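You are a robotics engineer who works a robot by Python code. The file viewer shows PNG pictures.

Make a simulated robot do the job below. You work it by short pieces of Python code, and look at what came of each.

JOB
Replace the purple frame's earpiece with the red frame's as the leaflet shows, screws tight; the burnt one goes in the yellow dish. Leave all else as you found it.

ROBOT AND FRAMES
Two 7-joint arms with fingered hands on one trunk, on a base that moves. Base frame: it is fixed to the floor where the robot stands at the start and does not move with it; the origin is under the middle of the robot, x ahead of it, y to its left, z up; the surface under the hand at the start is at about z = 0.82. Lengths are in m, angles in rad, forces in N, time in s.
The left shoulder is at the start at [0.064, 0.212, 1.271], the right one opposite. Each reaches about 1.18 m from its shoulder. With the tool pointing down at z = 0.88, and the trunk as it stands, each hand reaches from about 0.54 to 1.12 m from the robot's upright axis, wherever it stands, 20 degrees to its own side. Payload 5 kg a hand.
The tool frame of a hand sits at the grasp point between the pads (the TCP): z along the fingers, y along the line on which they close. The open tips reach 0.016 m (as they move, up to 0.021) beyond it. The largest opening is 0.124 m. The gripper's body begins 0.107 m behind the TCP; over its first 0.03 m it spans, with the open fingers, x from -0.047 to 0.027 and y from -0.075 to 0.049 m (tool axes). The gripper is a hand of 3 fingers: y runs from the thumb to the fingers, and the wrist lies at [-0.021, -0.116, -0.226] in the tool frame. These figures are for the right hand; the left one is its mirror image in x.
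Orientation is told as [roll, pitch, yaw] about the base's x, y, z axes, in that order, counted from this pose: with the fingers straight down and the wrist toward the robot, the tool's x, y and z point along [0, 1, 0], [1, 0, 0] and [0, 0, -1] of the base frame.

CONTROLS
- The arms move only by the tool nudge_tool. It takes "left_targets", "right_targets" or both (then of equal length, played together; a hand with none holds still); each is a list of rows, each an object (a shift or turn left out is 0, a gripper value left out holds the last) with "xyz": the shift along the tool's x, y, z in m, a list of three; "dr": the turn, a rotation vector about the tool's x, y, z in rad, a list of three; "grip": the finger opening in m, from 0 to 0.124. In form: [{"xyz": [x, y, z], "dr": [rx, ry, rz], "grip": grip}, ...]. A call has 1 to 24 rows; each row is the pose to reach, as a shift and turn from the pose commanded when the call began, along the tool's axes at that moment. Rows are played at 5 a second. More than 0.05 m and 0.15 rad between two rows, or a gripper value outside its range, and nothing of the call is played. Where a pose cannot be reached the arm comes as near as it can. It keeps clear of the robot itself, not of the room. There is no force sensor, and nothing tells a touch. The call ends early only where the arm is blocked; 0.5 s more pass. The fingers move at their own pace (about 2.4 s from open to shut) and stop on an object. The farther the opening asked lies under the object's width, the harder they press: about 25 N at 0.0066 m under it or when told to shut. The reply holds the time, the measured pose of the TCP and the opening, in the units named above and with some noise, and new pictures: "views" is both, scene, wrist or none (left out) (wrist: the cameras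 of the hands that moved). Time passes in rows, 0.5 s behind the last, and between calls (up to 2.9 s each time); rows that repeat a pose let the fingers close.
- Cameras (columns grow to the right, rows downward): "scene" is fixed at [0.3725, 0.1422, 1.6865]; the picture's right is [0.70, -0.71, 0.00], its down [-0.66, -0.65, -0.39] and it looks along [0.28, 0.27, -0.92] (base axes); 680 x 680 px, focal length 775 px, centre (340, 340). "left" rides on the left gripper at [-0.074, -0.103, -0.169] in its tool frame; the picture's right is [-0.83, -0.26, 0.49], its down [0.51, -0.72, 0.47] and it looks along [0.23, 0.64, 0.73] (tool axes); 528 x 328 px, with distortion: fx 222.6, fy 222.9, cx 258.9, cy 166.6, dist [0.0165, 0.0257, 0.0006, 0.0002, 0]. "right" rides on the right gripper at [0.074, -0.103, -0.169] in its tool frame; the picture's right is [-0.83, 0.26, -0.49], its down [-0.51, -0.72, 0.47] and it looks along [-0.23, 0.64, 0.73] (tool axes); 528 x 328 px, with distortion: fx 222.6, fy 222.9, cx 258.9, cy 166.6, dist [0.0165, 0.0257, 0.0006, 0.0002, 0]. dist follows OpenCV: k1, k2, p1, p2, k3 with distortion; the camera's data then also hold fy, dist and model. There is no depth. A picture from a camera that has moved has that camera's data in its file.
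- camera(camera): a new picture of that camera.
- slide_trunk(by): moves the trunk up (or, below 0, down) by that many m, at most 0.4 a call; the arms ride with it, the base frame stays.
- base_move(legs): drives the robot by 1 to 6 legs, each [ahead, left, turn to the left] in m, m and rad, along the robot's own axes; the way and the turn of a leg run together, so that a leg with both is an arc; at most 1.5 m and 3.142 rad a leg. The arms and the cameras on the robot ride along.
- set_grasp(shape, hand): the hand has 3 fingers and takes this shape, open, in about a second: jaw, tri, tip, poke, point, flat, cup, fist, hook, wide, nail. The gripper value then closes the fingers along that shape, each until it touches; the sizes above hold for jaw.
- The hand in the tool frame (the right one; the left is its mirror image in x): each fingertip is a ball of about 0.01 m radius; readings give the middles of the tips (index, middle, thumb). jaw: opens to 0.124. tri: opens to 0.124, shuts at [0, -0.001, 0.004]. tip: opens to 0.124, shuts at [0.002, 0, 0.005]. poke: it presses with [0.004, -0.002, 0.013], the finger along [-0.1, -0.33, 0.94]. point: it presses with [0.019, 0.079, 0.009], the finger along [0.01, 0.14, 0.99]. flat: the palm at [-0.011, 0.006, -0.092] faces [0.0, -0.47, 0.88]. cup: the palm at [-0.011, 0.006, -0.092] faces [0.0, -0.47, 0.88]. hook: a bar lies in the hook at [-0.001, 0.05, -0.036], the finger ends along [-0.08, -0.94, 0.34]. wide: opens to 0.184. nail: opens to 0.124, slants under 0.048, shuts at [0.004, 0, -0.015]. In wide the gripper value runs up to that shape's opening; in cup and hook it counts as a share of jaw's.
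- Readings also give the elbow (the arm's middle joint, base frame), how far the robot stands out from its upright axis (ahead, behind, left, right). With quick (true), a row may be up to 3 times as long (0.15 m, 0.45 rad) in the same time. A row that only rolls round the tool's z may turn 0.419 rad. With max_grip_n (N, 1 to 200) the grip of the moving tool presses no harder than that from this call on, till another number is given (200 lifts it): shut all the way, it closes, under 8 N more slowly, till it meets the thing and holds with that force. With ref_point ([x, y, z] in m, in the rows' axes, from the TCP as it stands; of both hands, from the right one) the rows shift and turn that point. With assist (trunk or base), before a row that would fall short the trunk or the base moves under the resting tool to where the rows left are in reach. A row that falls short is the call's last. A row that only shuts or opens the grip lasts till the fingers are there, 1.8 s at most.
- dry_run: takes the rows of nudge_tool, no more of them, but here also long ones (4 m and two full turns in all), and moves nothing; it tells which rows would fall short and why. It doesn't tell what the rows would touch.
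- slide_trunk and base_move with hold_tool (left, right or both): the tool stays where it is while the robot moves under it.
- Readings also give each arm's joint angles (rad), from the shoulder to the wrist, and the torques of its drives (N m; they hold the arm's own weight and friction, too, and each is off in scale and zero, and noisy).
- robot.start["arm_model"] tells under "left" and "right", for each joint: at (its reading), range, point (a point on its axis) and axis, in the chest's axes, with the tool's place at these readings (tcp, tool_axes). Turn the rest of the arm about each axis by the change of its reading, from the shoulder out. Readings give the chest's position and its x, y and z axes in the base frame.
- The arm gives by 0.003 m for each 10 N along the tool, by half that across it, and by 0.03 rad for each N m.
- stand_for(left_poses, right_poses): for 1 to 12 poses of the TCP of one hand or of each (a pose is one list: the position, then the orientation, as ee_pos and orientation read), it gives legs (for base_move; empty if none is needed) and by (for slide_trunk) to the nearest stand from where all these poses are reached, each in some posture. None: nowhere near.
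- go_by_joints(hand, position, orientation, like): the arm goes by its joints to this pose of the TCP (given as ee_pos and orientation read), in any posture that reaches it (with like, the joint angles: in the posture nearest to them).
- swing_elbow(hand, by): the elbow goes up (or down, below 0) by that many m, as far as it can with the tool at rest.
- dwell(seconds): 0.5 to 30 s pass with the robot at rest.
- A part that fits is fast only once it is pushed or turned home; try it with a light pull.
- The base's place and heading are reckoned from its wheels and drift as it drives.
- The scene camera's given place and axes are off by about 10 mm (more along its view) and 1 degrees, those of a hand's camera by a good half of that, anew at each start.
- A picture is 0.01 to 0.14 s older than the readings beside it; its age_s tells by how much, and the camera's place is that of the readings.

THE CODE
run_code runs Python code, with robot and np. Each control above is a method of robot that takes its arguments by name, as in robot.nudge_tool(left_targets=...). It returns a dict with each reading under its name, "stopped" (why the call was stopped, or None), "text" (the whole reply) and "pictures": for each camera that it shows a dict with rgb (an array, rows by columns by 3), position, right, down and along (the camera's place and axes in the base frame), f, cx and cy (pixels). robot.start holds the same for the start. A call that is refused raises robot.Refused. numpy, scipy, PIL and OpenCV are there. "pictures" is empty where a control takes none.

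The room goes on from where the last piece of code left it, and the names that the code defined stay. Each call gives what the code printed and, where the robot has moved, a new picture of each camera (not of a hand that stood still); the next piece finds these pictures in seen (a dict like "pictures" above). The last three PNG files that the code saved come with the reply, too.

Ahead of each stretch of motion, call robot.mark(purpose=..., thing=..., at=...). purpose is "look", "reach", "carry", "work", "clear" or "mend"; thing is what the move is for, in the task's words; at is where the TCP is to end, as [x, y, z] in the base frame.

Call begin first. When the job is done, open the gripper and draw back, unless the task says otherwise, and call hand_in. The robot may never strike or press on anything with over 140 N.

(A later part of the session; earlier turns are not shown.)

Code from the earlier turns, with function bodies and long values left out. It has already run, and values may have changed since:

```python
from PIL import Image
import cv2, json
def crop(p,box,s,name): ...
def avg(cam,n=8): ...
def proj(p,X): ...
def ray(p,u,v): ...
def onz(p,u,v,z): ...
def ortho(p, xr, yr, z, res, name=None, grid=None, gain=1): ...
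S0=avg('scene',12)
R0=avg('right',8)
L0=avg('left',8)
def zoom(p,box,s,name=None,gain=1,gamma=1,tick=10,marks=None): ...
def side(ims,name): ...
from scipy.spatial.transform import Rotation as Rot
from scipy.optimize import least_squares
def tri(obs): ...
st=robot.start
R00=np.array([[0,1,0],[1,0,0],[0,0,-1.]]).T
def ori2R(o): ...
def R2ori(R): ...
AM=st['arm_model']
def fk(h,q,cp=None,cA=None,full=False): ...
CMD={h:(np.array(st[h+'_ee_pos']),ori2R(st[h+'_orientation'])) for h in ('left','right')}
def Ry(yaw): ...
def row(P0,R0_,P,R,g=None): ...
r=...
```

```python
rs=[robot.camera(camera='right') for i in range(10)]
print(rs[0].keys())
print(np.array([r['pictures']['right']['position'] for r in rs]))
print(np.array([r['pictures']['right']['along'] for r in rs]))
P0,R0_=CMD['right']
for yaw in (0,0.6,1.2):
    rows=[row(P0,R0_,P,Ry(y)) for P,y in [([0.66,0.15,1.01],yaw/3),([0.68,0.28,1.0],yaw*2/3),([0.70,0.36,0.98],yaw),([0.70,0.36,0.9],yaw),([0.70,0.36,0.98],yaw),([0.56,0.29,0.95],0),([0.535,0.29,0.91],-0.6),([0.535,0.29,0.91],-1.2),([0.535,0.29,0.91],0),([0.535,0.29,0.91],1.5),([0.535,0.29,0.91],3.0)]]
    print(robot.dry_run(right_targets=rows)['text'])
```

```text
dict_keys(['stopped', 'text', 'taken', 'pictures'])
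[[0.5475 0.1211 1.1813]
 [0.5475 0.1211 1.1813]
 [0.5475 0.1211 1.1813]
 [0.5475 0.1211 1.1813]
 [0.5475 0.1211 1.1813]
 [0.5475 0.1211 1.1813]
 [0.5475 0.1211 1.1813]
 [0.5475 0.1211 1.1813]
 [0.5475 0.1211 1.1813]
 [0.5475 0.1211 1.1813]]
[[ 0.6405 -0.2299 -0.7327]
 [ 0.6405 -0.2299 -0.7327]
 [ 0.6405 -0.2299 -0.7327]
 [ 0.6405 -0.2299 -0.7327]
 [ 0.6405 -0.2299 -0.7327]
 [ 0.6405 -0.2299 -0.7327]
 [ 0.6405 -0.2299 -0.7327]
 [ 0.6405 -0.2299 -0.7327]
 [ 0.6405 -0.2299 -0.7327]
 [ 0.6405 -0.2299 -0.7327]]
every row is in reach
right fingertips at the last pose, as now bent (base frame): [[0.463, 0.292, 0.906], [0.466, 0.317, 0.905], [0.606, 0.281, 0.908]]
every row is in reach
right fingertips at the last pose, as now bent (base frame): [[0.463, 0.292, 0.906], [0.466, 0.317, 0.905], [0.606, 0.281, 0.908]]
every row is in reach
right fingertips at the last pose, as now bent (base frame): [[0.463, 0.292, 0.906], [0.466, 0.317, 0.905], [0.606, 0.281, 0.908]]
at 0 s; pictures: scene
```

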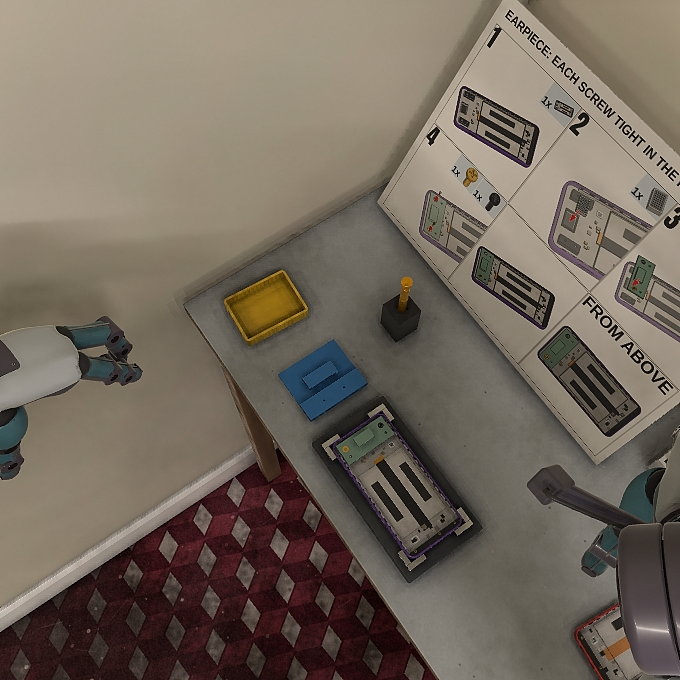

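```python
LAST={}; LOG=[]; VIEWS={}
def upd(r):
    if 'right_ee_pos' in r or 'left_ee_pos' in r: LAST.update({k:v for k,v in r.items() if k not in('pictures',)}); LOG.append({k:v for k,v in r.items() if k not in('pictures','text')})
    return r
upd(st)
def meas(h): return np.array(LAST[h+'_ee_pos']),ori2R(LAST[h+'_orientation'])
def rep(h):
    P,R=meas(h); Pc,Rc=CMD[h]
    print(h,'t',LAST['t'],'pos',P,'ori',LAST[h+'_orientation'],'err mm',np.round((P-Pc)*1000,1),'rot mrad',np.round(Rot.from_matrix(R@Rc.T).as_rotvec()*1000,0),'gap',LAST[h+'_finger_gap'],'elbow',LAST[h+'_elbow'],'\n   q',LAST[h+'_joint angles'],'tau',LAST[h+'_joint torques'],'stopped',LAST['stopped'])
def play(poses,views='none',**kw):
    # poses: {hand:[(P,R,g),...]}
    n=max(len(v) for v in poses.values()); a={}
    for h,v in poses.items():
        v=list(v)+[v[-1]]*(n-len(v)); P0,R0_=CMD[h]
        a[h+'_targets']=[row(P0,R0_,*x) for x in v]
    r=upd(robot.nudge_tool(views=views,**a,**kw))
    for h,v in poses.items(): CMD[h]=(np.array(v[-1][0],float),v[-1][1])
    if r['stopped'] or 'short' in r['text']: print('!!',r['text'])
    return r
from scipy.interpolate import PchipInterpolator
def path(h,wps,step=0.035,ang=0.12,g=None,n=None,start=None):
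    # wps: [(P,R)...]; smooth path with eased ends
    P0,R0_=CMD[h] if start is None else start
    Ps=np.array([P0]+[w[0] for w in wps],float); rv=[np.zeros(3)]
    for w in wps:
        v=Rot.from_matrix(w[1]@R0_.T).as_rotvec(); rv.append(v)
    rv=np.array(rv)
    d=np.maximum(np.linalg.norm(np.diff(Ps,axis=0),axis=1)/step,np.linalg.norm(np.diff(rv,axis=0),axis=1)/ang)+1e-6
    s=np.r_[0,np.cumsum(d)]; f=PchipInterpolator(s,np.c_[Ps,rv])
    N=n or max(2,int(np.ceil(s[-1]*1.2)))
    while True:
        t=np.arange(N+1)/N; e=0.6*t+0.4*(3*t*t-2*t**3); X=f(e*s[-1]); D=np.diff(X,axis=0)
        if np.linalg.norm(D[:,:3],axis=1).max()<0.049 and np.linalg.norm(D[:,3:],axis=1).max()<0.147: break
        N+=1
    return [(x[:3],Rot.from_rotvec(x[3:]).as_matrix()@R0_,g) for x in X[1:]]
def go(h,wps,g=None,step=0.035,ang=0.12,n=None,**kw):
    rows=path(h,wps,step,ang,g,n)
    for i in range(0,len(rows),24):
        r=play({h:rows[i:i+24]},**kw)
        if r['stopped']: break
    rep(h); return r
def snap(name,cam,n=8):
    p=avg(cam,n); p['cam']=cam
    if cam!='scene': p['tcp']=meas(cam); p['cmd']=CMD[cam]; p['tips']=LAST[cam+'_fingertips']
    VIEWS[name]=p; return p
for nme,p,c in (('S0',S0,'scene'),('R0',R0,'right'),('L0',L0,'left')):
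    p['cam']=c; VIEWS[nme]=p
    if c!='scene': p['tcp']=meas(c); p['cmd']=CMD[c]; p['tips']=LAST[c+'_fingertips']
robot.mark(purpose='reach',thing='screwdriver',at=[0.698,0.358,0.90])
r=upd(robot.set_grasp(shape='tri',hand='right')); print(r['text'])
go('right',[([0.65,0.21,0.99],Ry(0.45))],g=0.06)
print(LAST['right_fingertips'])
R1=snap('R1','right'); S1=snap('S1','scene')
zoom(R1,(0,0,528,328),2.6,'a.png',tick=20)
```

```text
t: 0.9
left_ee_pos: [0.3473, 0.4912, 0.9509]
left_orientation: [0.0, 0.0, -0.001]
left_finger_gap: 0.1239
left_shape: jaw
left_fingertips: [[-0.0092, 0.0708, 0.004], [0.0164, 0.0708, 0.0045], [0.0, -0.0711, 0.0014]]
left_joint angles: [-0.394, 0.681, 0.977, 2.508, 1.087, -1.339, 0.129]
left_joint torques: [-4.81, 18.23, 11.02, 7.48, -0.1, 1.3, -0.08]
left_elbow: [-0.1799, 0.5372, 1.0139]
right_ee_pos: [0.6511, 0.0467, 1.0115]
right_orientation: [0.0, 0.0, -0.001]
right_finger_gap: 0.124
right_shape: tri
right_fingertips: [[0.0127, 0.0723, 0.0035], [-0.0117, 0.0725, 0.0043], [-0.0001, -0.0728, 0.0023]]
right_joint angles: [1.192, 0.206, -0.768, 2.079, 0.257, -2.011, 0.873]
right_joint torques: [35.54, -2.25, 11.59, 7.27, -0.55, 1.16, 0.31]
right_elbow: [0.4113, -0.2852, 0.9498]
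trunk travel left (down, up): [-0.463, 0.101]
robot x, y, heading: [0.0013, 0.0012, 0.0]
stands out: [0.747, 0.267, 0.627, 0.372]
chest position: [0.0456, -0.0009, 1.2799]
chest axes: [[0.9108, 0.0, -0.4128], [0.0, 1.0, 0.0], [0.4128, 0.0, 0.9108]]
right t 2.6 pos [0.65   0.21   0.9905] ori [-0.002, 0.0, 0.445] err mm [0.  0.  0.5] rot mrad [-2. -1. -5.] gap 0.0592 elbow [0.4789, -0.256, 1.034] 
   q [1.447, 0.161, -1.11, 1.864, 0.562, -1.639, 0.871] tau [38.57, -3.67, 16.58, 6.13, -0.73, 1.2, 0.31] stopped None
[[0.0122, 0.0384, 0.0051], [-0.0134, 0.0387, 0.0038], [0.0009, -0.0382, 0.0031]]
at 3 s; pictures: scene, right, a.png
```

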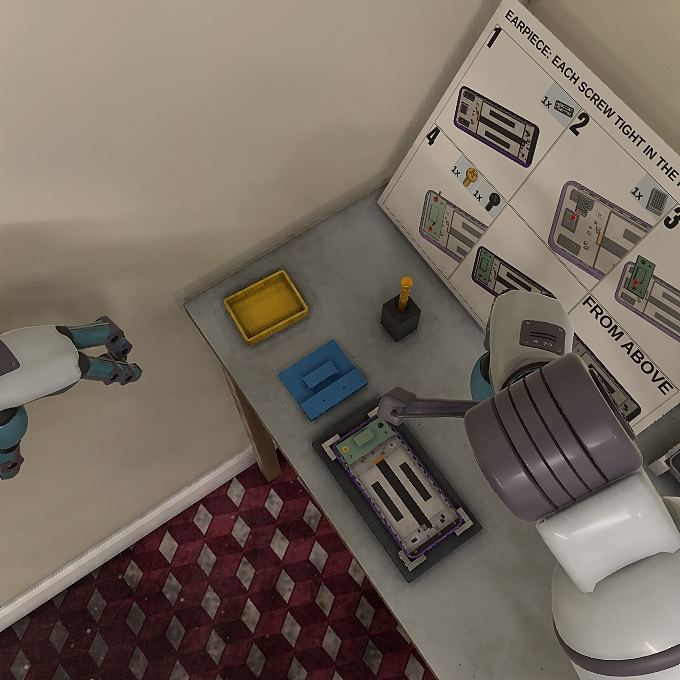

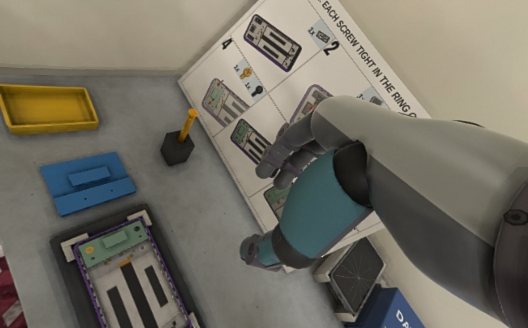

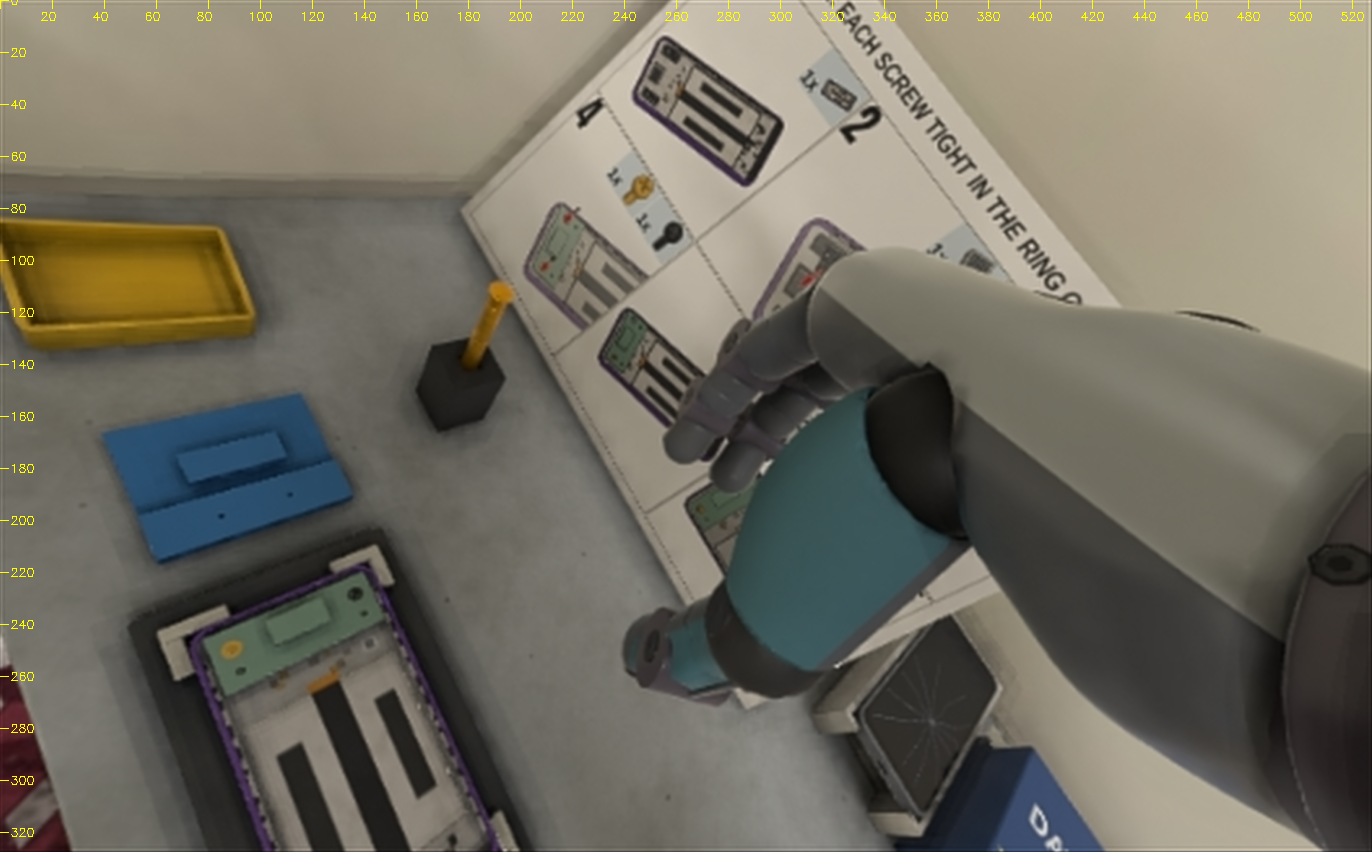

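```python
from scipy.ndimage import map_coordinates
from scipy.optimize import minimize
def samp(p,X):
    uv=proj(p,X); return np.stack([map_coordinates(p['fl'][...,c],[uv[...,1],uv[...,0]],order=3,mode='nearest') if False else cv2.remap(np.ascontiguousarray(p['fl'][...,c]),uv[...,0].astype(np.float32).reshape(1,-1),uv[...,1].astype(np.float32).reshape(1,-1),cv2.INTER_CUBIC).reshape(uv.shape[:-1]) for c in range(3)],-1)
from scipy.ndimage import spline_filter
def sp(p):
    if 'spl' not in p: p['spl']=[spline_filter(p['fl'][...,c].astype(float),3) for c in range(3)]
    return p['spl']
def samp(p,X):
    uv=proj(p,X); return np.stack([map_coordinates(s,[uv[...,1],uv[...,0]],order=3,prefilter=False,mode='nearest') for s in sp(p)],-1)
TH=-0.175; U=np.array([np.cos(TH),np.sin(TH),0]); V=np.array([-np.sin(TH),np.cos(TH),0]); Z=np.array([0,0,1.])
def symm(p,uv,z,ru,rv=None,rect=False):
    rv=rv or ru
    X0=onz(p,*uv,z); a,b=np.meshgrid(np.linspace(-1,1,25),np.linspace(0,1,13)); a=a.ravel();b=b.ravel()
    w=np.ones_like(a) if rect else np.clip(1.6*(1-(a*a+b*b)),0,1)
    D=np.outer(a*ru,U)+np.outer(b*rv,V)
    def f(o):
        c=X0+np.array([o[0],o[1],0])*1e-3
        d=samp(p,c+D)-samp(p,c-D)
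        return (d*np.sqrt(w)[:,None]).ravel()
    s=least_squares(f,[0,0],diff_step=None,x_scale=1,loss='soft_l1',f_scale=10)
    return proj(p,X0+np.array([s.x[0],s.x[1],0])*1e-3)
FE={'brass':(0.839,0.005),'black':(0.839,0.005),'pinb':(0.839,0.0035),'pink':(0.839,0.0035),'hole1':(0.826,0.0035),'hole2':(0.826,0.0035),
 'sp1':(0.818,0.004),'sp2':(0.818,0.004),'sp3':(0.818,0.004),'sp4':(0.818,0.004),'sp5':(0.818,0.004),'sp6':(0.818,0.004),'strA':(0.834,0.0075,0.028),'strB':(0.834,0.0075,0.028),'drvtop':None}
OBS={}
def addobs(v,d,refine=True):
    for k,uv in d.items():
        f=FE.get(k)
        q=symm(VIEWS[v],uv,*f,rect=len(f)==3) if (f and refine) else np.array(uv,float)
        if np.linalg.norm(q-uv)>2.0: print('drift',v,k,uv,q); continue
        OBS[(v,k)]=q
zoom(S0,(215,260,500,590),4,'a.png',tick=20,gamma=.8)
zoom(R1,(20,100,270,328),5,'b.png',gamma=.8)
```

```text
at 3 s; pictures: a.png, b.png
```

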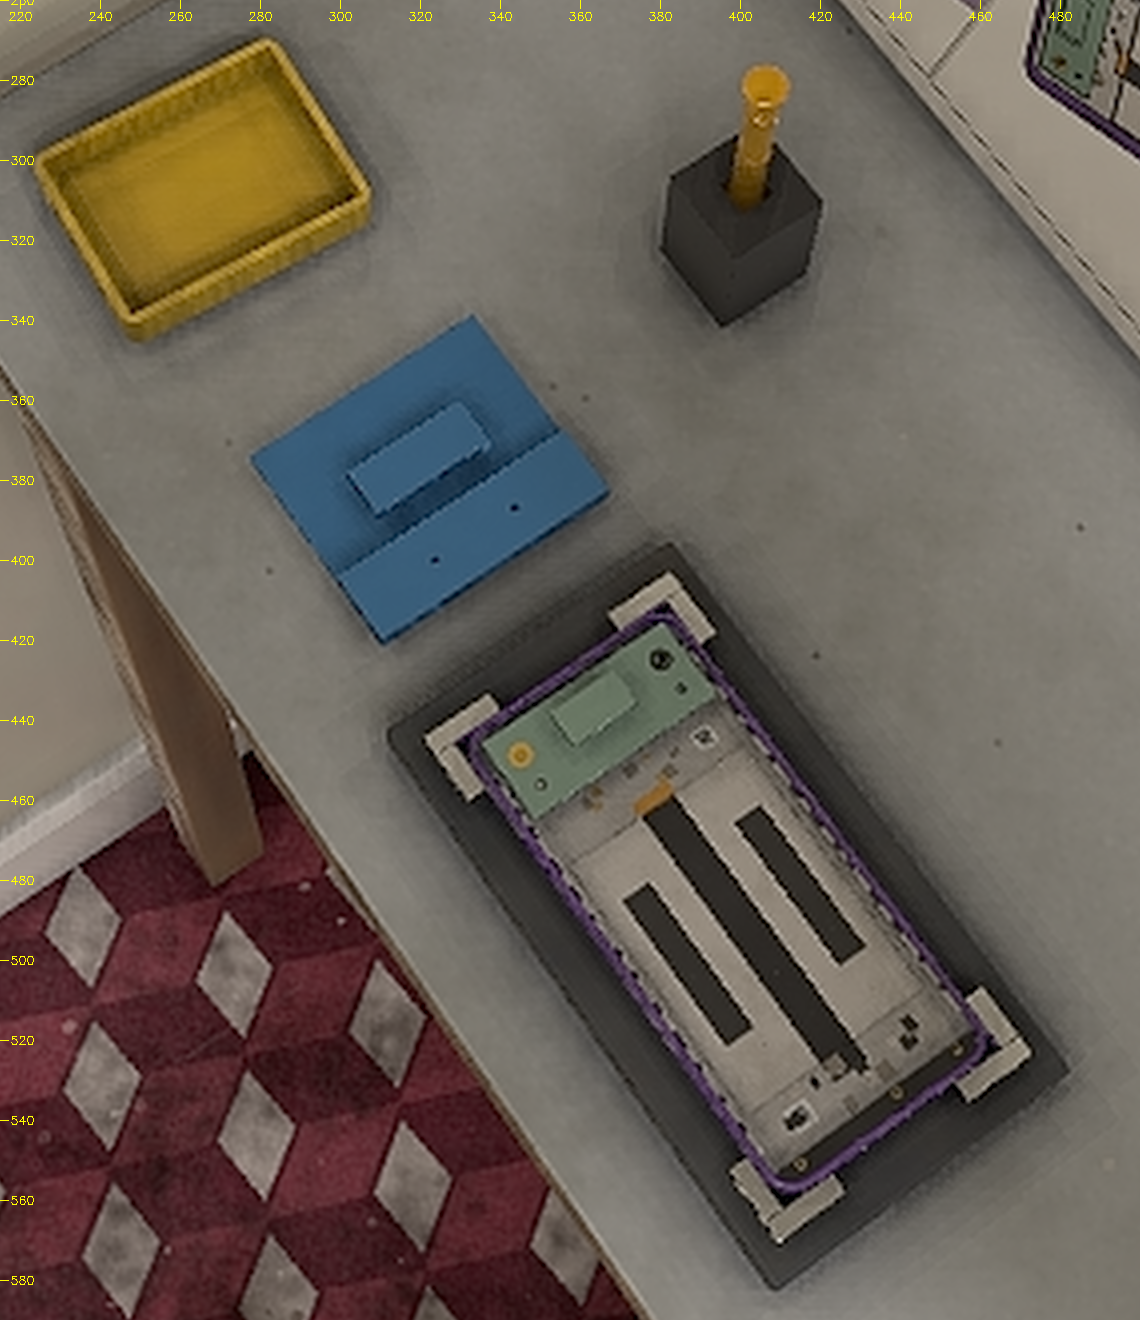

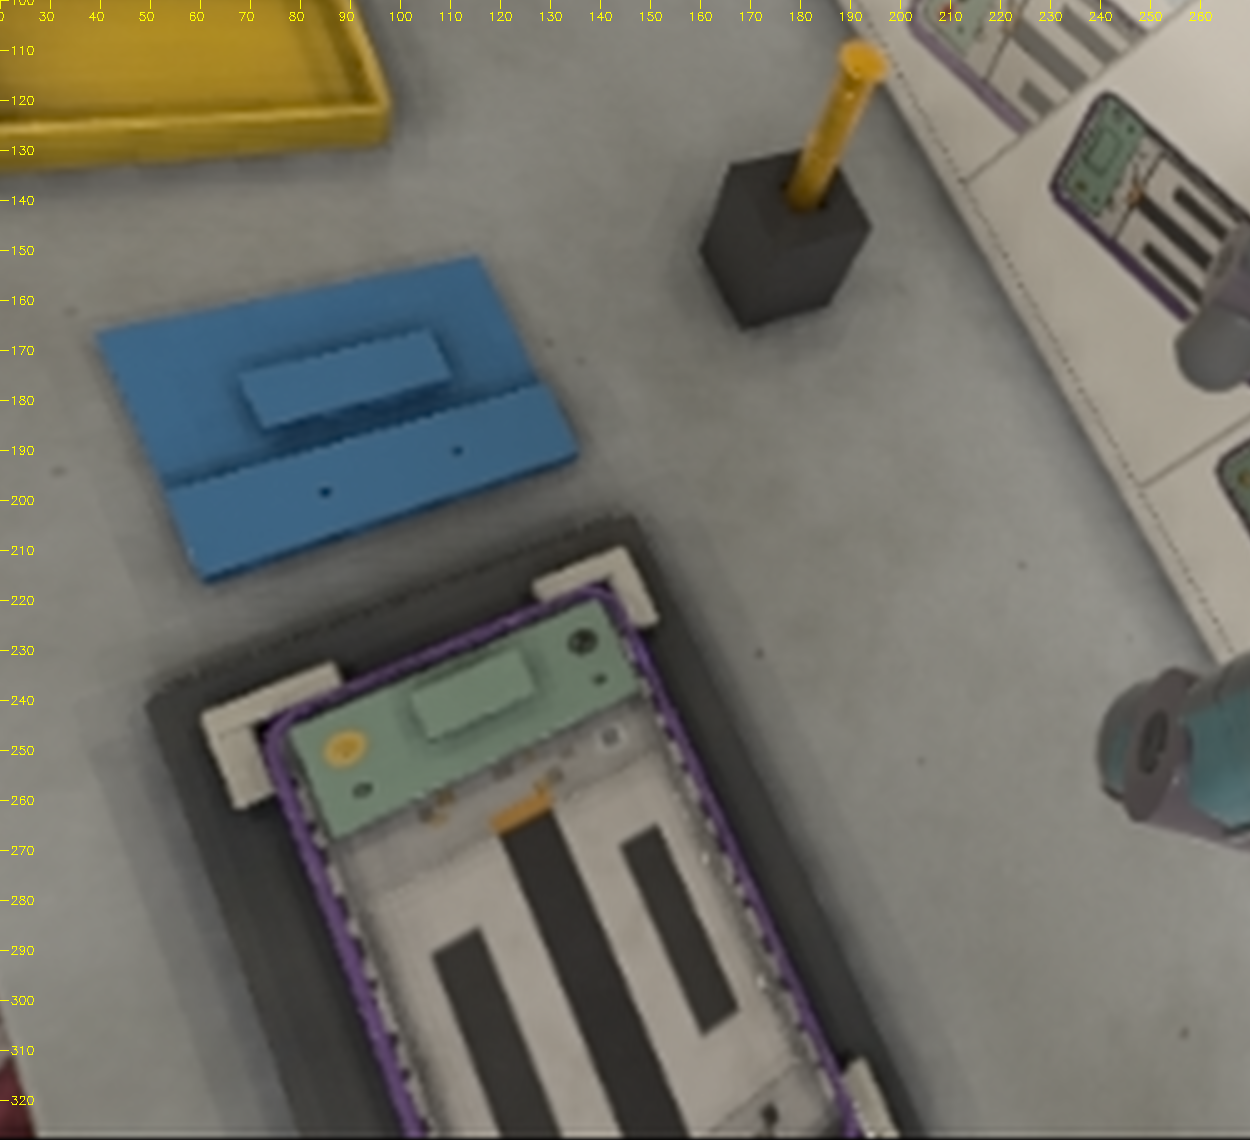

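```python
addobs('S0',{'brass':(345.1,448.7),'black':(380.2,424.8),'pinb':(350.1,456),'pink':(385.1,431.8),'hole1':(323.7,399.9),'hole2':(343.6,386.8),'sp1':(419,423.7),'sp2':(485,391.7),'sp3':(464.5,445.5),'sp4':(282.3,402.7),'sp5':(353.2,356.5),'sp6':(272.2,370.5),'strA':(386.8,501),'strB':(415,481),'drvtop':(406.3,281)})
addobs('R1',{'brass':(89,249.6),'black':(136.4,228.2),'pinb':(92.4,258),'pink':(140,235.9),'hole1':(85,198.4),'hole2':(111.4,190.1),'sp1':(171.8,230.6),'sp2':(224.4,213),'sp3':(204.3,252.2),'sp4':(31.8,194.2),'sp5':(129.8,168.3),'sp6':(34,162.2),'strB':(155.6,285.2),'drvtop':(192.6,112)})
addobs('L0',{'brass':(364,79.6),'black':(353.5,63.2),'pinb':(371,76.2),'pink':(359.8,60),'hole1':(324.2,99.2),'hole2':(320,89.6),'drvtop':(272.7,18),'sp4':(316.7,124)})
addobs('R0',{'sp2':(113.5,164.6),'sp3':(98.8,208.8),'sp1':(42.3,201.2)})
CAL={'scene':np.zeros(6),'right':np.zeros(6),'left':np.zeros(6)}; PTS={}; VADJ={}
def cal(v,c=None,adj=None):
    p=VIEWS[v] if isinstance(v,str) else v
    c=CAL[p['cam']] if c is None else c
    A=np.array([p['right'],p['down'],p['along']]).T
    u_,_,vt=np.linalg.svd(A); A=u_@vt
    q=dict(p); q['position']=p['position']+A@c[:3]; A2=A@cv2.Rodrigues(np.array(c[3:6],float))[0]
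    if adj is None and isinstance(v,str): adj=VADJ.get(v)
    if adj is not None and p['cam']!='scene':
        Ra=cv2.Rodrigues(np.array(adj[3:],float))[0]; T=p['tcp'][0]; q['position']=T+Ra@(q['position']-T)+adj[:3]; A2=Ra@A2
    q['right'],q['down'],q['along']=A2.T
    return q
EXTRA=[]
def BA(verbose=True,sp_=0.0002,sr_=0.0007):
    cnt={}
    for (v,k) in OBS: cnt.setdefault(k,[]).append(v)
    ks=[k for k in cnt if len(cnt[k])>1]; vs=sorted({v for (v,k) in OBS if VIEWS[v]['cam']!='scene'})
    for k in ks:
        if k not in PTS: PTS[k]=tri([(cal(v),OBS[(v,k)]) for v in cnt[k]])[0]
    cams=['scene','right','left']
    x0=np.concatenate([CAL[c] for c in cams]+[PTS[k] for k in ks]+[VADJ.get(v,np.zeros(6)) for v in vs])
    byv={}
    for (v,k) in OBS:
        if k in ks: byv.setdefault(v,[]).append(k)
    def un(x):
        C={c:x[6*i:6*i+6] for i,c in enumerate(cams)}; X={k:x[18+3*i:21+3*i] for i,k in enumerate(ks)}; o=18+3*len(ks)
        return C,X,{v:x[o+6*i:o+6*i+6] for i,v in enumerate(vs)}
    def f(x,det=False):
        C,X,A=un(x); res=[];D={}
        for v,kk in byv.items():
            q=cal(VIEWS[v],C[VIEWS[v]['cam']],A.get(v)); e=proj(q,np.array([X[k] for k in kk]))-np.array([OBS[(v,k)] for k in kk]); res.append(e.ravel()/0.2); D[v]=(kk,e)
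        if det: return D
        for c in cams: res.append(C[c]/(np.array([.007,.007,.012,.012,.012,.012])*(1 if c=='scene' else .55)))
        for v in vs: res.append(A[v]/np.array([sp_]*3+[sr_]*3))
        sps=[k for k in ks if k.startswith('sp')]; zz=np.array([X[k][2] for k in sps]); res.append((zz-zz.mean())/0.0002)
        for a,b in (('brass','black'),('pinb','pink'),('hole1','hole2'),('strA','strB')):
            if a in X and b in X: res.append([(X[a][2]-X[b][2])/0.0002])
        for g in EXTRA: res.append(np.ravel(g(C,X)))
        return np.concatenate(res)
    s=least_squares(f,x0,x_scale=1e-3,loss='soft_l1',f_scale=2)
    C,X,A=un(s.x); CAL.update(C); PTS.update(X); VADJ.update(A)
    sd=np.sqrt(np.diag(np.linalg.inv(s.jac.T@s.jac))); Cs,Xs,_=un(sd)
    if verbose:
        for c in cams: print(c,np.round(C[c]*1000,1),'+-',np.round(Cs[c]*1000,1))
        for k in ks: print(k,X[k],'+-',np.round(Xs[k]*1000,1),len(cnt[k]))
        for v,(kk,e) in f(s.x,True).items(): print(v,len(kk),'rms %.2f'%np.sqrt((e**2).mean()),[(k,np.round(x,1).tolist()) for k,x in zip(kk,e) if np.abs(x).max()>0.5],np.round(A[v]*1000,1) if v in A else '')
BA()
```

```text
scene [ 4.6  5.3  0.   5.  -3.  -2.9] +- [4.2 4.5 6.  5.1 4.8 4.4]
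right [-1.1  0.7 -4.8 -5.3  4.7 -3. ] +- [2.3 2.5 4.1 5.1 4.5 3.9]
left [-4.6 -0.8  9.8 -0.7 -3.8 -3.1] +- [3.1 3.2 3.6 5.1 5.8 4.4]
brass [0.5406 0.2963 0.8336] +- [3.1 2.2 6.2] 3
black [0.5888 0.2874 0.8336] +- [3.7 2.2 6.2] 3
pinb [0.5387 0.2862 0.8336] +- [3.1 2.1 6.2] 3
pink [0.5868 0.2773 0.8335] +- [3.6 2.1 6.2] 3
hole1 [0.5676 0.358  0.8198] +- [3.6 2.8 6.3] 3
hole2 [0.5958 0.3529 0.8198] +- [3.9 2.8 6.3] 3
sp1 [0.6269 0.2598 0.8118] +- [4.1 2.1 6.4] 3
sp2 [0.7117 0.2307 0.8118] +- [5.  2.2 6.4] 3
sp3 [0.6447 0.2047 0.8118] +- [4.2 1.8 6.4] 3
sp4 [0.5327 0.3927 0.8118] +- [3.3 3.2 6.4] 3
sp5 [0.6338 0.3741 0.8118] +- [4.4 3.1 6.4] 2
sp6 [0.552  0.4308 0.8118] +- [3.6 3.6 6.4] 2
strB [0.5698 0.2164 0.8307] +- [3.4 1.7 6.6] 2
drvtop [0.7024 0.3623 0.9314] +- [5.  3.  5.4] 3
S0 14 rms 0.07 [] 
R1 14 rms 0.08 [] [-0.  0.  0. -0.  0. -0.]
L0 8 rms 0.06 [] [ 0.  0.  0. -0. -0.  0.]
R0 3 rms 0.06 [] [ 0.  -0.  -0.  -0.1  0.  -0. ]
at 3 s; pictures: none, as the robot has not moved
```

```python
go('right',[([0.69,0.33,0.982],Ry(1.05)),([0.702,0.361,0.972],Ry(1.2))],g=0.04)
R2=snap('R2','right'); S2=snap('S2','scene')
def auto(v,keys=None,tol=2.5,verbose=True):
    q=cal(v); p=VIEWS[v]; out={}
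    for k in (keys or PTS):
        f=FE.get(k)
        if not f or k not in PTS: continue
        uv=proj(q,PTS[k]); h,w=p['rgb'].shape[:2]
        if (PTS[k]-q['position'])@q['along']<0.02 or not(5<uv[0]<w-6 and 5<uv[1]<h-6): continue
        sp(p); q['spl']=p['spl']
        u2=symm(q,uv,PTS[k][2],*f[1:],rect=len(f)==3); out[k]=(uv,u2)
    if verbose: print({k:(np.round(a,1).tolist(),np.round(b-a,2).tolist()) for k,(a,b) in out.items()})
    return out
o=auto('R2')
zoom(R2,(0,100,320,328),4.2,'a.png',gamma=.8,marks=[b for a,b in o.values()]+[proj(cal('R2'),PTS['drvtop'])])
print(LAST['right_fingertips'])
```

```text
right t 4.7 pos [0.7021 0.3611 0.9725] ori [0.0, 0.004, 1.199] err mm [0.1 0.1 0.5] rot mrad [-4.  1. -1.] gap 0.0389 elbow [0.5114, -0.1521, 1.1071] 
   q [1.62, -0.052, -1.215, 1.321, 1.07, -1.175, 0.049] tau [44.17, -5.86, 17.02, 6.89, 0.4, 1.43, 0.42] stopped None
{'brass': ([34.8, 310.2], [-4.49, 9.25]), 'black': ([100.4, 313.8], [1.0, -1.93]), 'hole1': ([99.0, 240.5], [3.92, 0.65]), 'hole2': ([126.3, 245.9], [1.74, 0.36]), 'sp4': ([72.1, 210.5], [0.01, -1.17]), 'sp5': ([162.1, 231.8], [0.85, -0.06]), 'sp6': ([102.4, 184.1], [0.82, -1.75])}
[[0.0128, 0.0302, 0.0057], [-0.0137, 0.0295, 0.005], [0.0003, -0.0311, 0.0037]]
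at 5 s; pictures: scene, right, a.png
```

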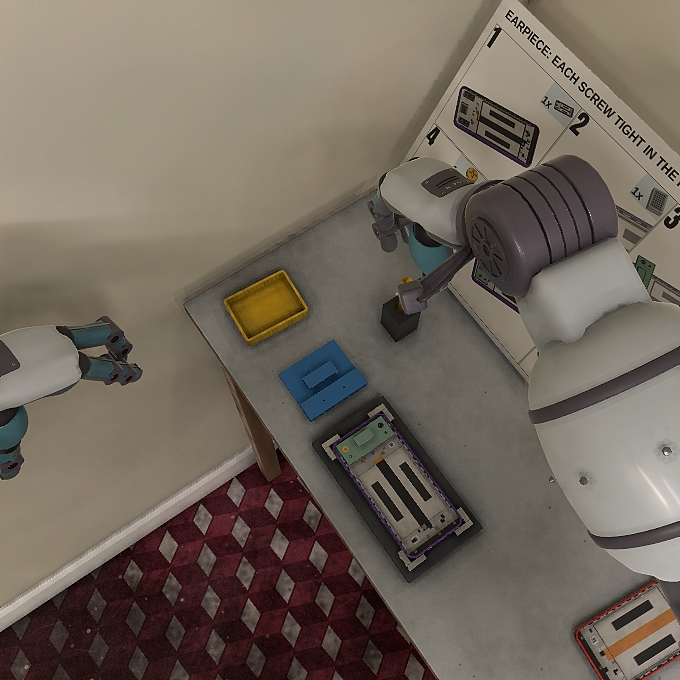

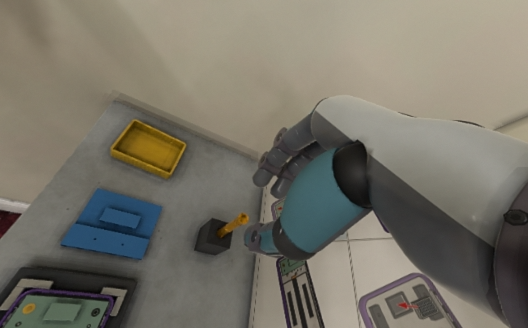

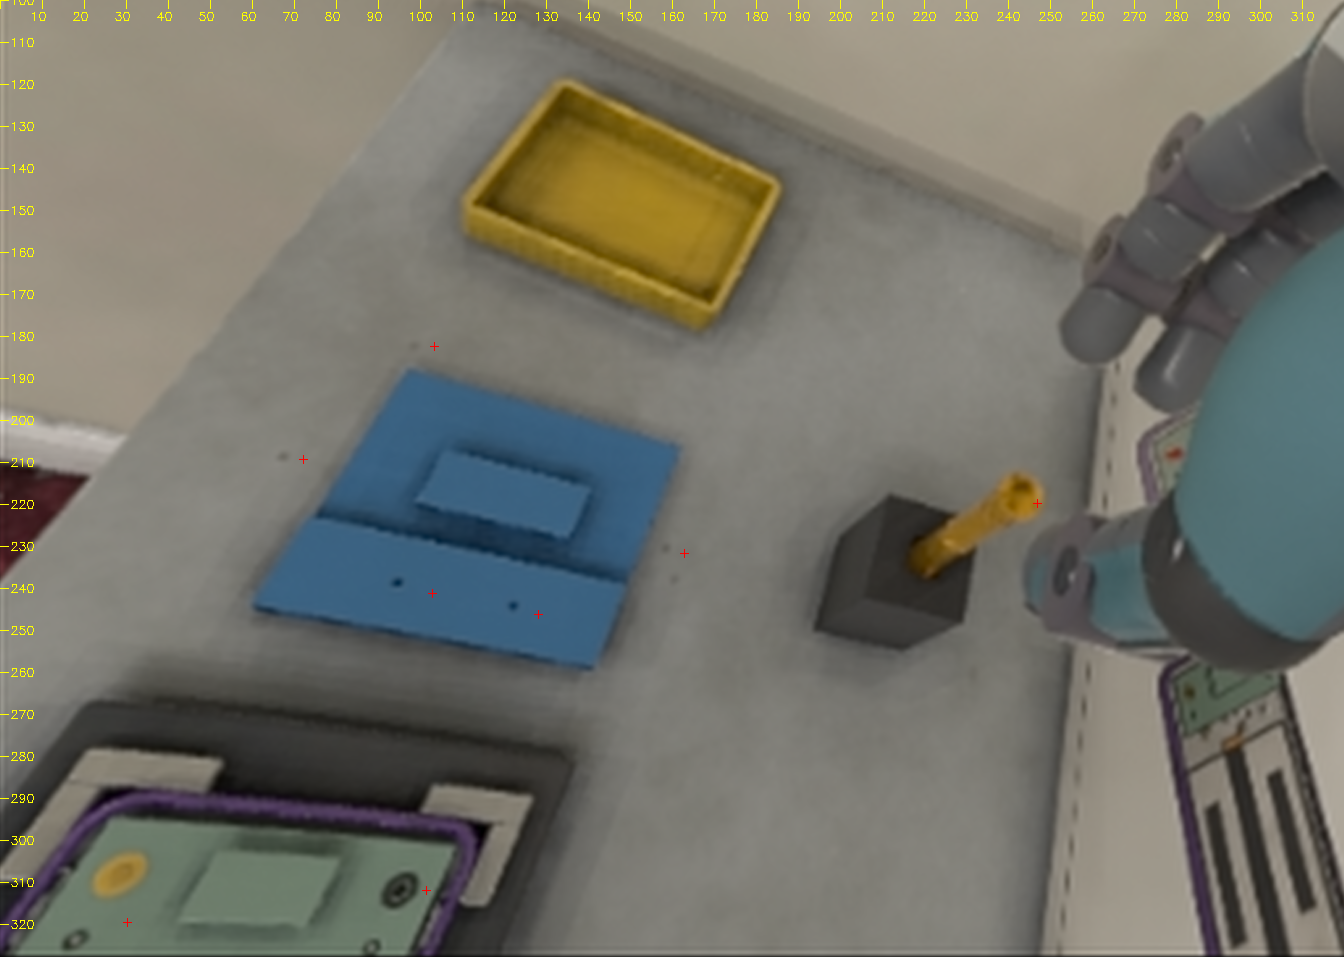

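```python
addobs('R2',{'brass':(28.6,308.2),'black':(95.2,311.7),'hole1':(94.6,238.6),'hole2':(122.1,244.1),'sp4':(67.4,208.6),'sp5':(158.4,230.5),'sp6':(98.6,182.3),'drvtop':(243.1,217.9)})
BA()
def tipsW(v):
    p=VIEWS[v]; P,R=p['tcp']; return P+np.array(p['tips'])@R.T
ims=[]
for v in ('R1','R2'):
    uv=proj(cal(v),tipsW(v)); print(uv)
    ims.append(zoom(VIEWS[v],(230,150,300,270),8,gamma=.7,marks=uv))
side(ims,'a.png')
zoom(R2,(185,205,260,265),14,'b.png',gamma=.6)
```

```text
scene [ 1.2  5.1  8.3 -0.7 -1.  -4.3] +- [3.5 3.7 4.3 4.2 4.  3.2]
right [ -1.8   1.8 -10.5  -8.4   4.8  -6.7] +- [2.1 2.  3.  3.4 3.4 2.9]
left [-1.6 -4.6  7.2  2.  -1.6 -6.2] +- [2.5 2.5 3.1 4.9 5.2 3.9]
brass [0.5348 0.2929 0.8433] +- [0.6 0.4 4. ] 4
black [0.582  0.2842 0.8434] +- [0.7 0.6 4. ] 4
pinb [0.5329 0.283  0.8434] +- [0.6 0.5 4. ] 3
pink [0.58   0.2743 0.8434] +- [0.7 0.6 4. ] 3
hole1 [0.5611 0.3532 0.8298] +- [0.7 0.6 4.1] 4
hole2 [0.5886 0.3481 0.8298] +- [0.7 0.6 4.1] 4
sp1 [0.6192 0.2572 0.8221] +- [0.8 0.7 4.1] 3
sp2 [0.7022 0.2287 0.822 ] +- [1.1 0.9 4.1] 3
sp3 [0.6367 0.2032 0.8221] +- [0.8 0.8 4.1] 3
sp4 [0.5269 0.3869 0.822 ] +- [0.6 0.6 4.1] 4
sp5 [0.6256 0.3686 0.8221] +- [0.9 0.8 4.1] 3
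sp6 [0.5456 0.424  0.8221] +- [0.7 0.8 4.1] 3
strB [0.5633 0.2147 0.8414] +- [0.8 0.6 4.5] 2
drvtop [0.693  0.3578 0.9389] +- [1.2 1.  4.1] 4
S0 14 rms 0.07 [] 
R1 14 rms 0.09 [] [-0.1  0.1 -0.1 -0.1  0.1 -0.1]
L0 8 rms 0.07 [] [ 0.  -0.   0.  -0.  -0.   0.1]
R0 3 rms 0.07 [] [ 0.  -0.  -0.  -0.2 -0.  -0. ]
R2 8 rms 0.07 [] [ 0.  -0.   0.1  0.1  0.1  0.1]
[[262.8416 172.2819]
 [282.3978 183.2265]
 [252.3747 242.9441]]
[[260.9458 178.1856]
 [281.0402 190.447 ]
 [255.9937 235.8707]]
at 5 s; pictures: a.png, b.png
```

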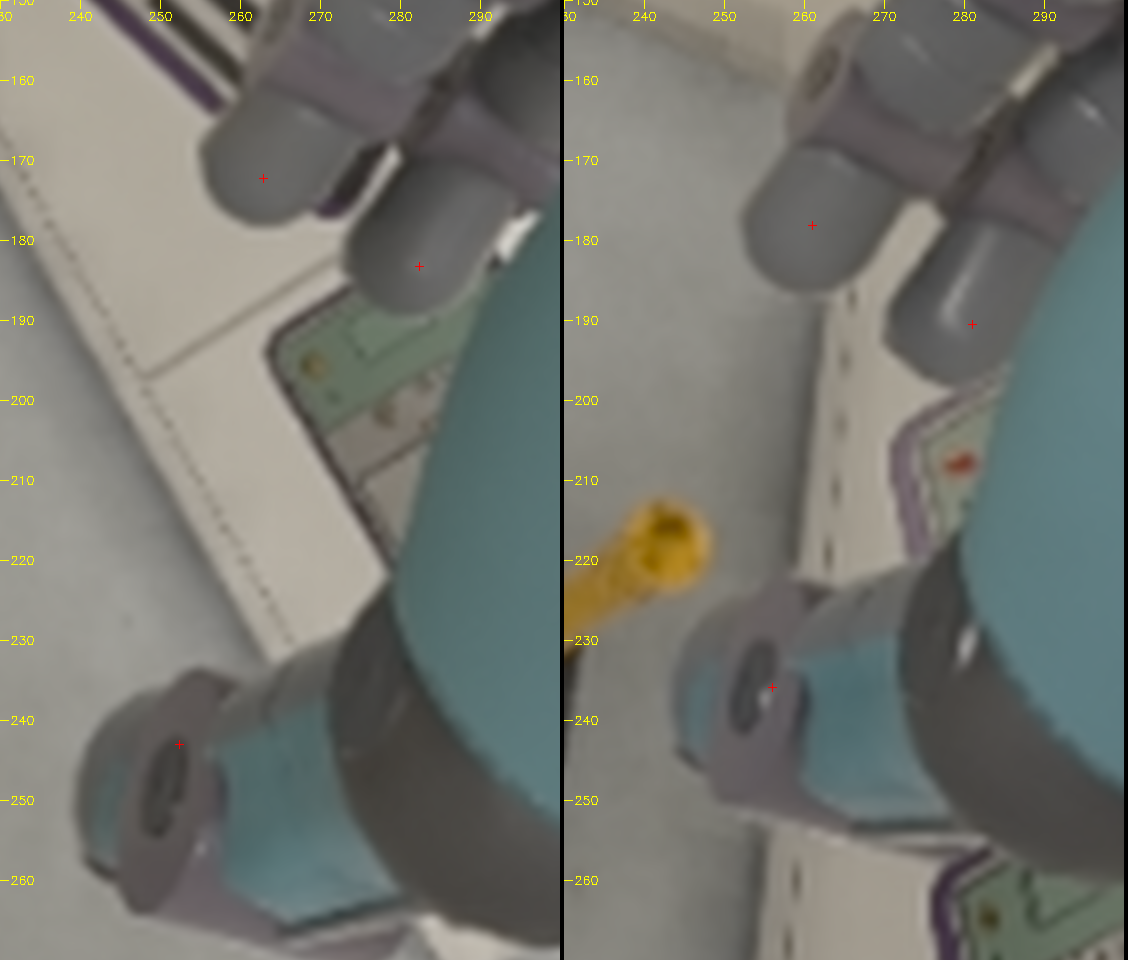

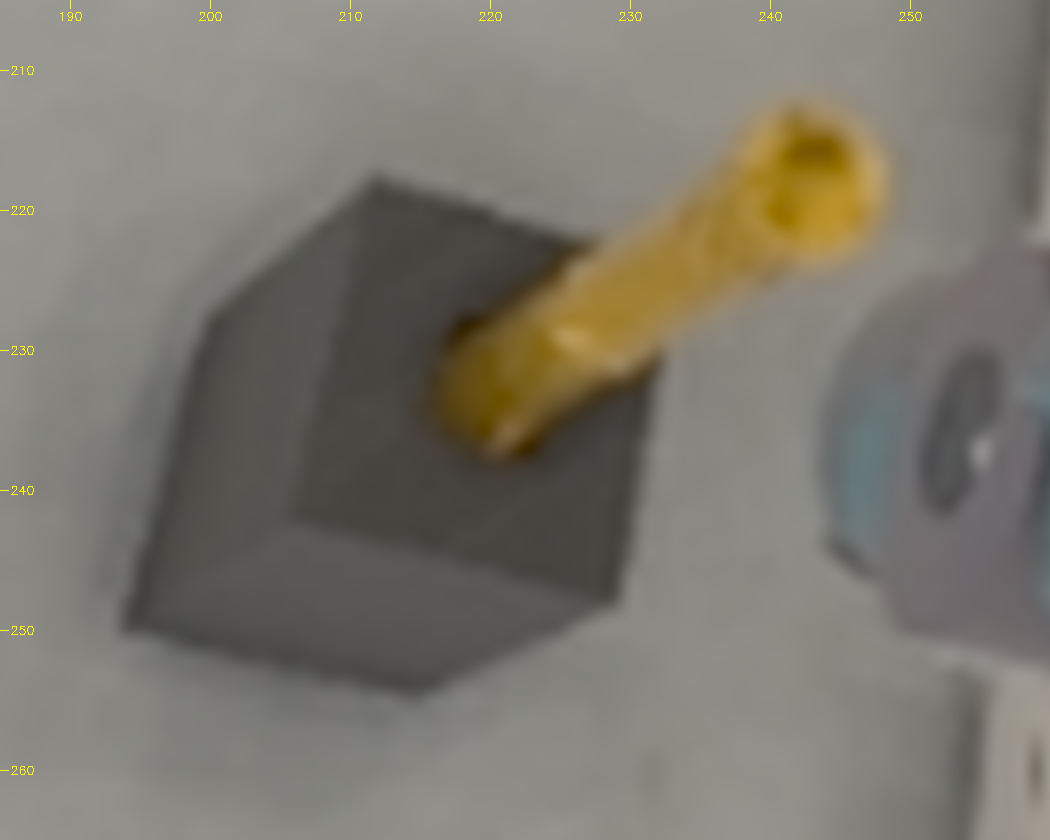

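```python
def T(*a): 
    X,e=tri([(cal(v),np.array(uv)) for v,uv in a]); print(X,[x.tolist() for x in e]); return X
T(('S0',(401.3,308)),('R2',(220.6,232.7)),('R1',(181,138.5)),('L0',(286,49)))
c1=T(('S0',(382.4,304.3)),('R2',(211.6,217.5)),('R1',(166.2,132.6)))
c2=T(('S0',(420.6,310.1)),('R2',(229.2,248.2)),('R1',(194.3,145.6)))
c3=T(('S0',(398.7,324.6)),('R2',(205.7,242.3)))
c4=T(('S0',(395.5,341.5)),('R2',(193.7,250.2)),('R1',(168.7,165.7)))
print((c1+c2)/2)
zoom(S2,(560,560,680,680),8,'a.png',gamma=.8)
```

```text
[0.692  0.3576 0.8766] [[0.2, -1.1], [-0.1, -0.4], [-0.3, 0.1], [0.7, -0.1]]
[0.6794 0.3754 0.8759] [[0.1, -0.1], [-0.0, 0.1], [-0.2, -0.1]]
[0.7059 0.3401 0.8726] [[0.1, 0.2], [0.0, -0.2], [0.0, -0.0]]
[0.6737 0.3447 0.8763] [[0.1, 0.0], [-0.0, -0.1]]
[0.6729 0.3441 0.8289] [[0.3, 0.2], [-0.0, -0.2], [-0.1, -0.1]]
[0.6927 0.3577 0.8743]
at 5 s; pictures: a.png
```

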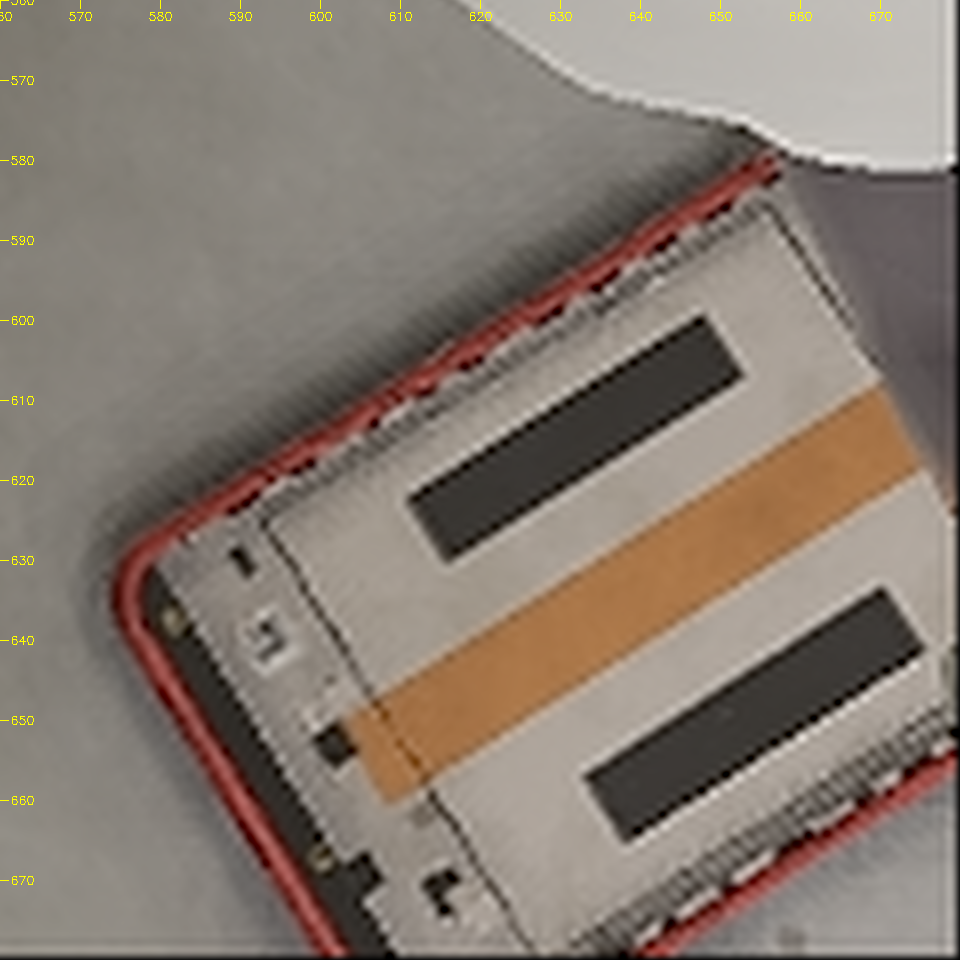

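```python
STAND=np.array([0.6927,0.3577,0.876]); Rg=Ry(1.2)
Pg=np.array([STAND[0],STAND[1],0.904])-0.003*Rg[:,1]
robot.mark(purpose='reach',thing='screwdriver',at=Pg.tolist())
go('right',[(Pg+[0.001,0.0005,0.048],Rg),(Pg,Rg)],g=0.03,step=0.02)
R3=snap('R3','right'); print(LAST['right_fingertips'])
o=auto('R3')
q=cal('R3')
zoom(R3,(200,150,330,270),8,'a.png',gamma=.7,marks=list(proj(q,tipsW('R3')))+[proj(q,PTS['drvtop']),proj(q,STAND)])
```

```text
right t 6.0 pos [0.6924 0.3562 0.9034] ori [0.002, 0.004, 1.198] err mm [ 0.8  1.3 -0.6] rot mrad [-3.  3. -2.] gap 0.0317 elbow [0.5082, -0.1697, 1.0864] 
   q [1.59, -0.017, -1.323, 1.326, 1.066, -1.058, 0.073] tau [44.01, -6.48, 17.76, 7.9, 0.28, 1.52, 0.39] stopped None
[[0.0121, 0.0257, 0.0056], [-0.0109, 0.0247, 0.0036], [-0.0003, -0.0262, 0.0027]]
{'brass': ([27.5, 295.0], [-0.23, 1.2]), 'black': ([109.3, 301.6], [-0.5, 0.91]), 'pinb': ([13.6, 314.5], [0.27, 0.98]), 'pink': ([101.4, 318.1], [-0.33, 0.88]), 'hole1': ([105.4, 216.5], [-0.3, 0.94]), 'hole2': ([137.3, 224.3], [-0.65, 1.03]), 'sp4': ([72.7, 181.4], [-0.39, 1.08]), 'sp5': ([177.2, 211.0], [-0.52, 0.87]), 'sp6': ([107.8, 154.1], [-0.49, 1.03])}
at 6 s; pictures: scene, right, a.png
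```

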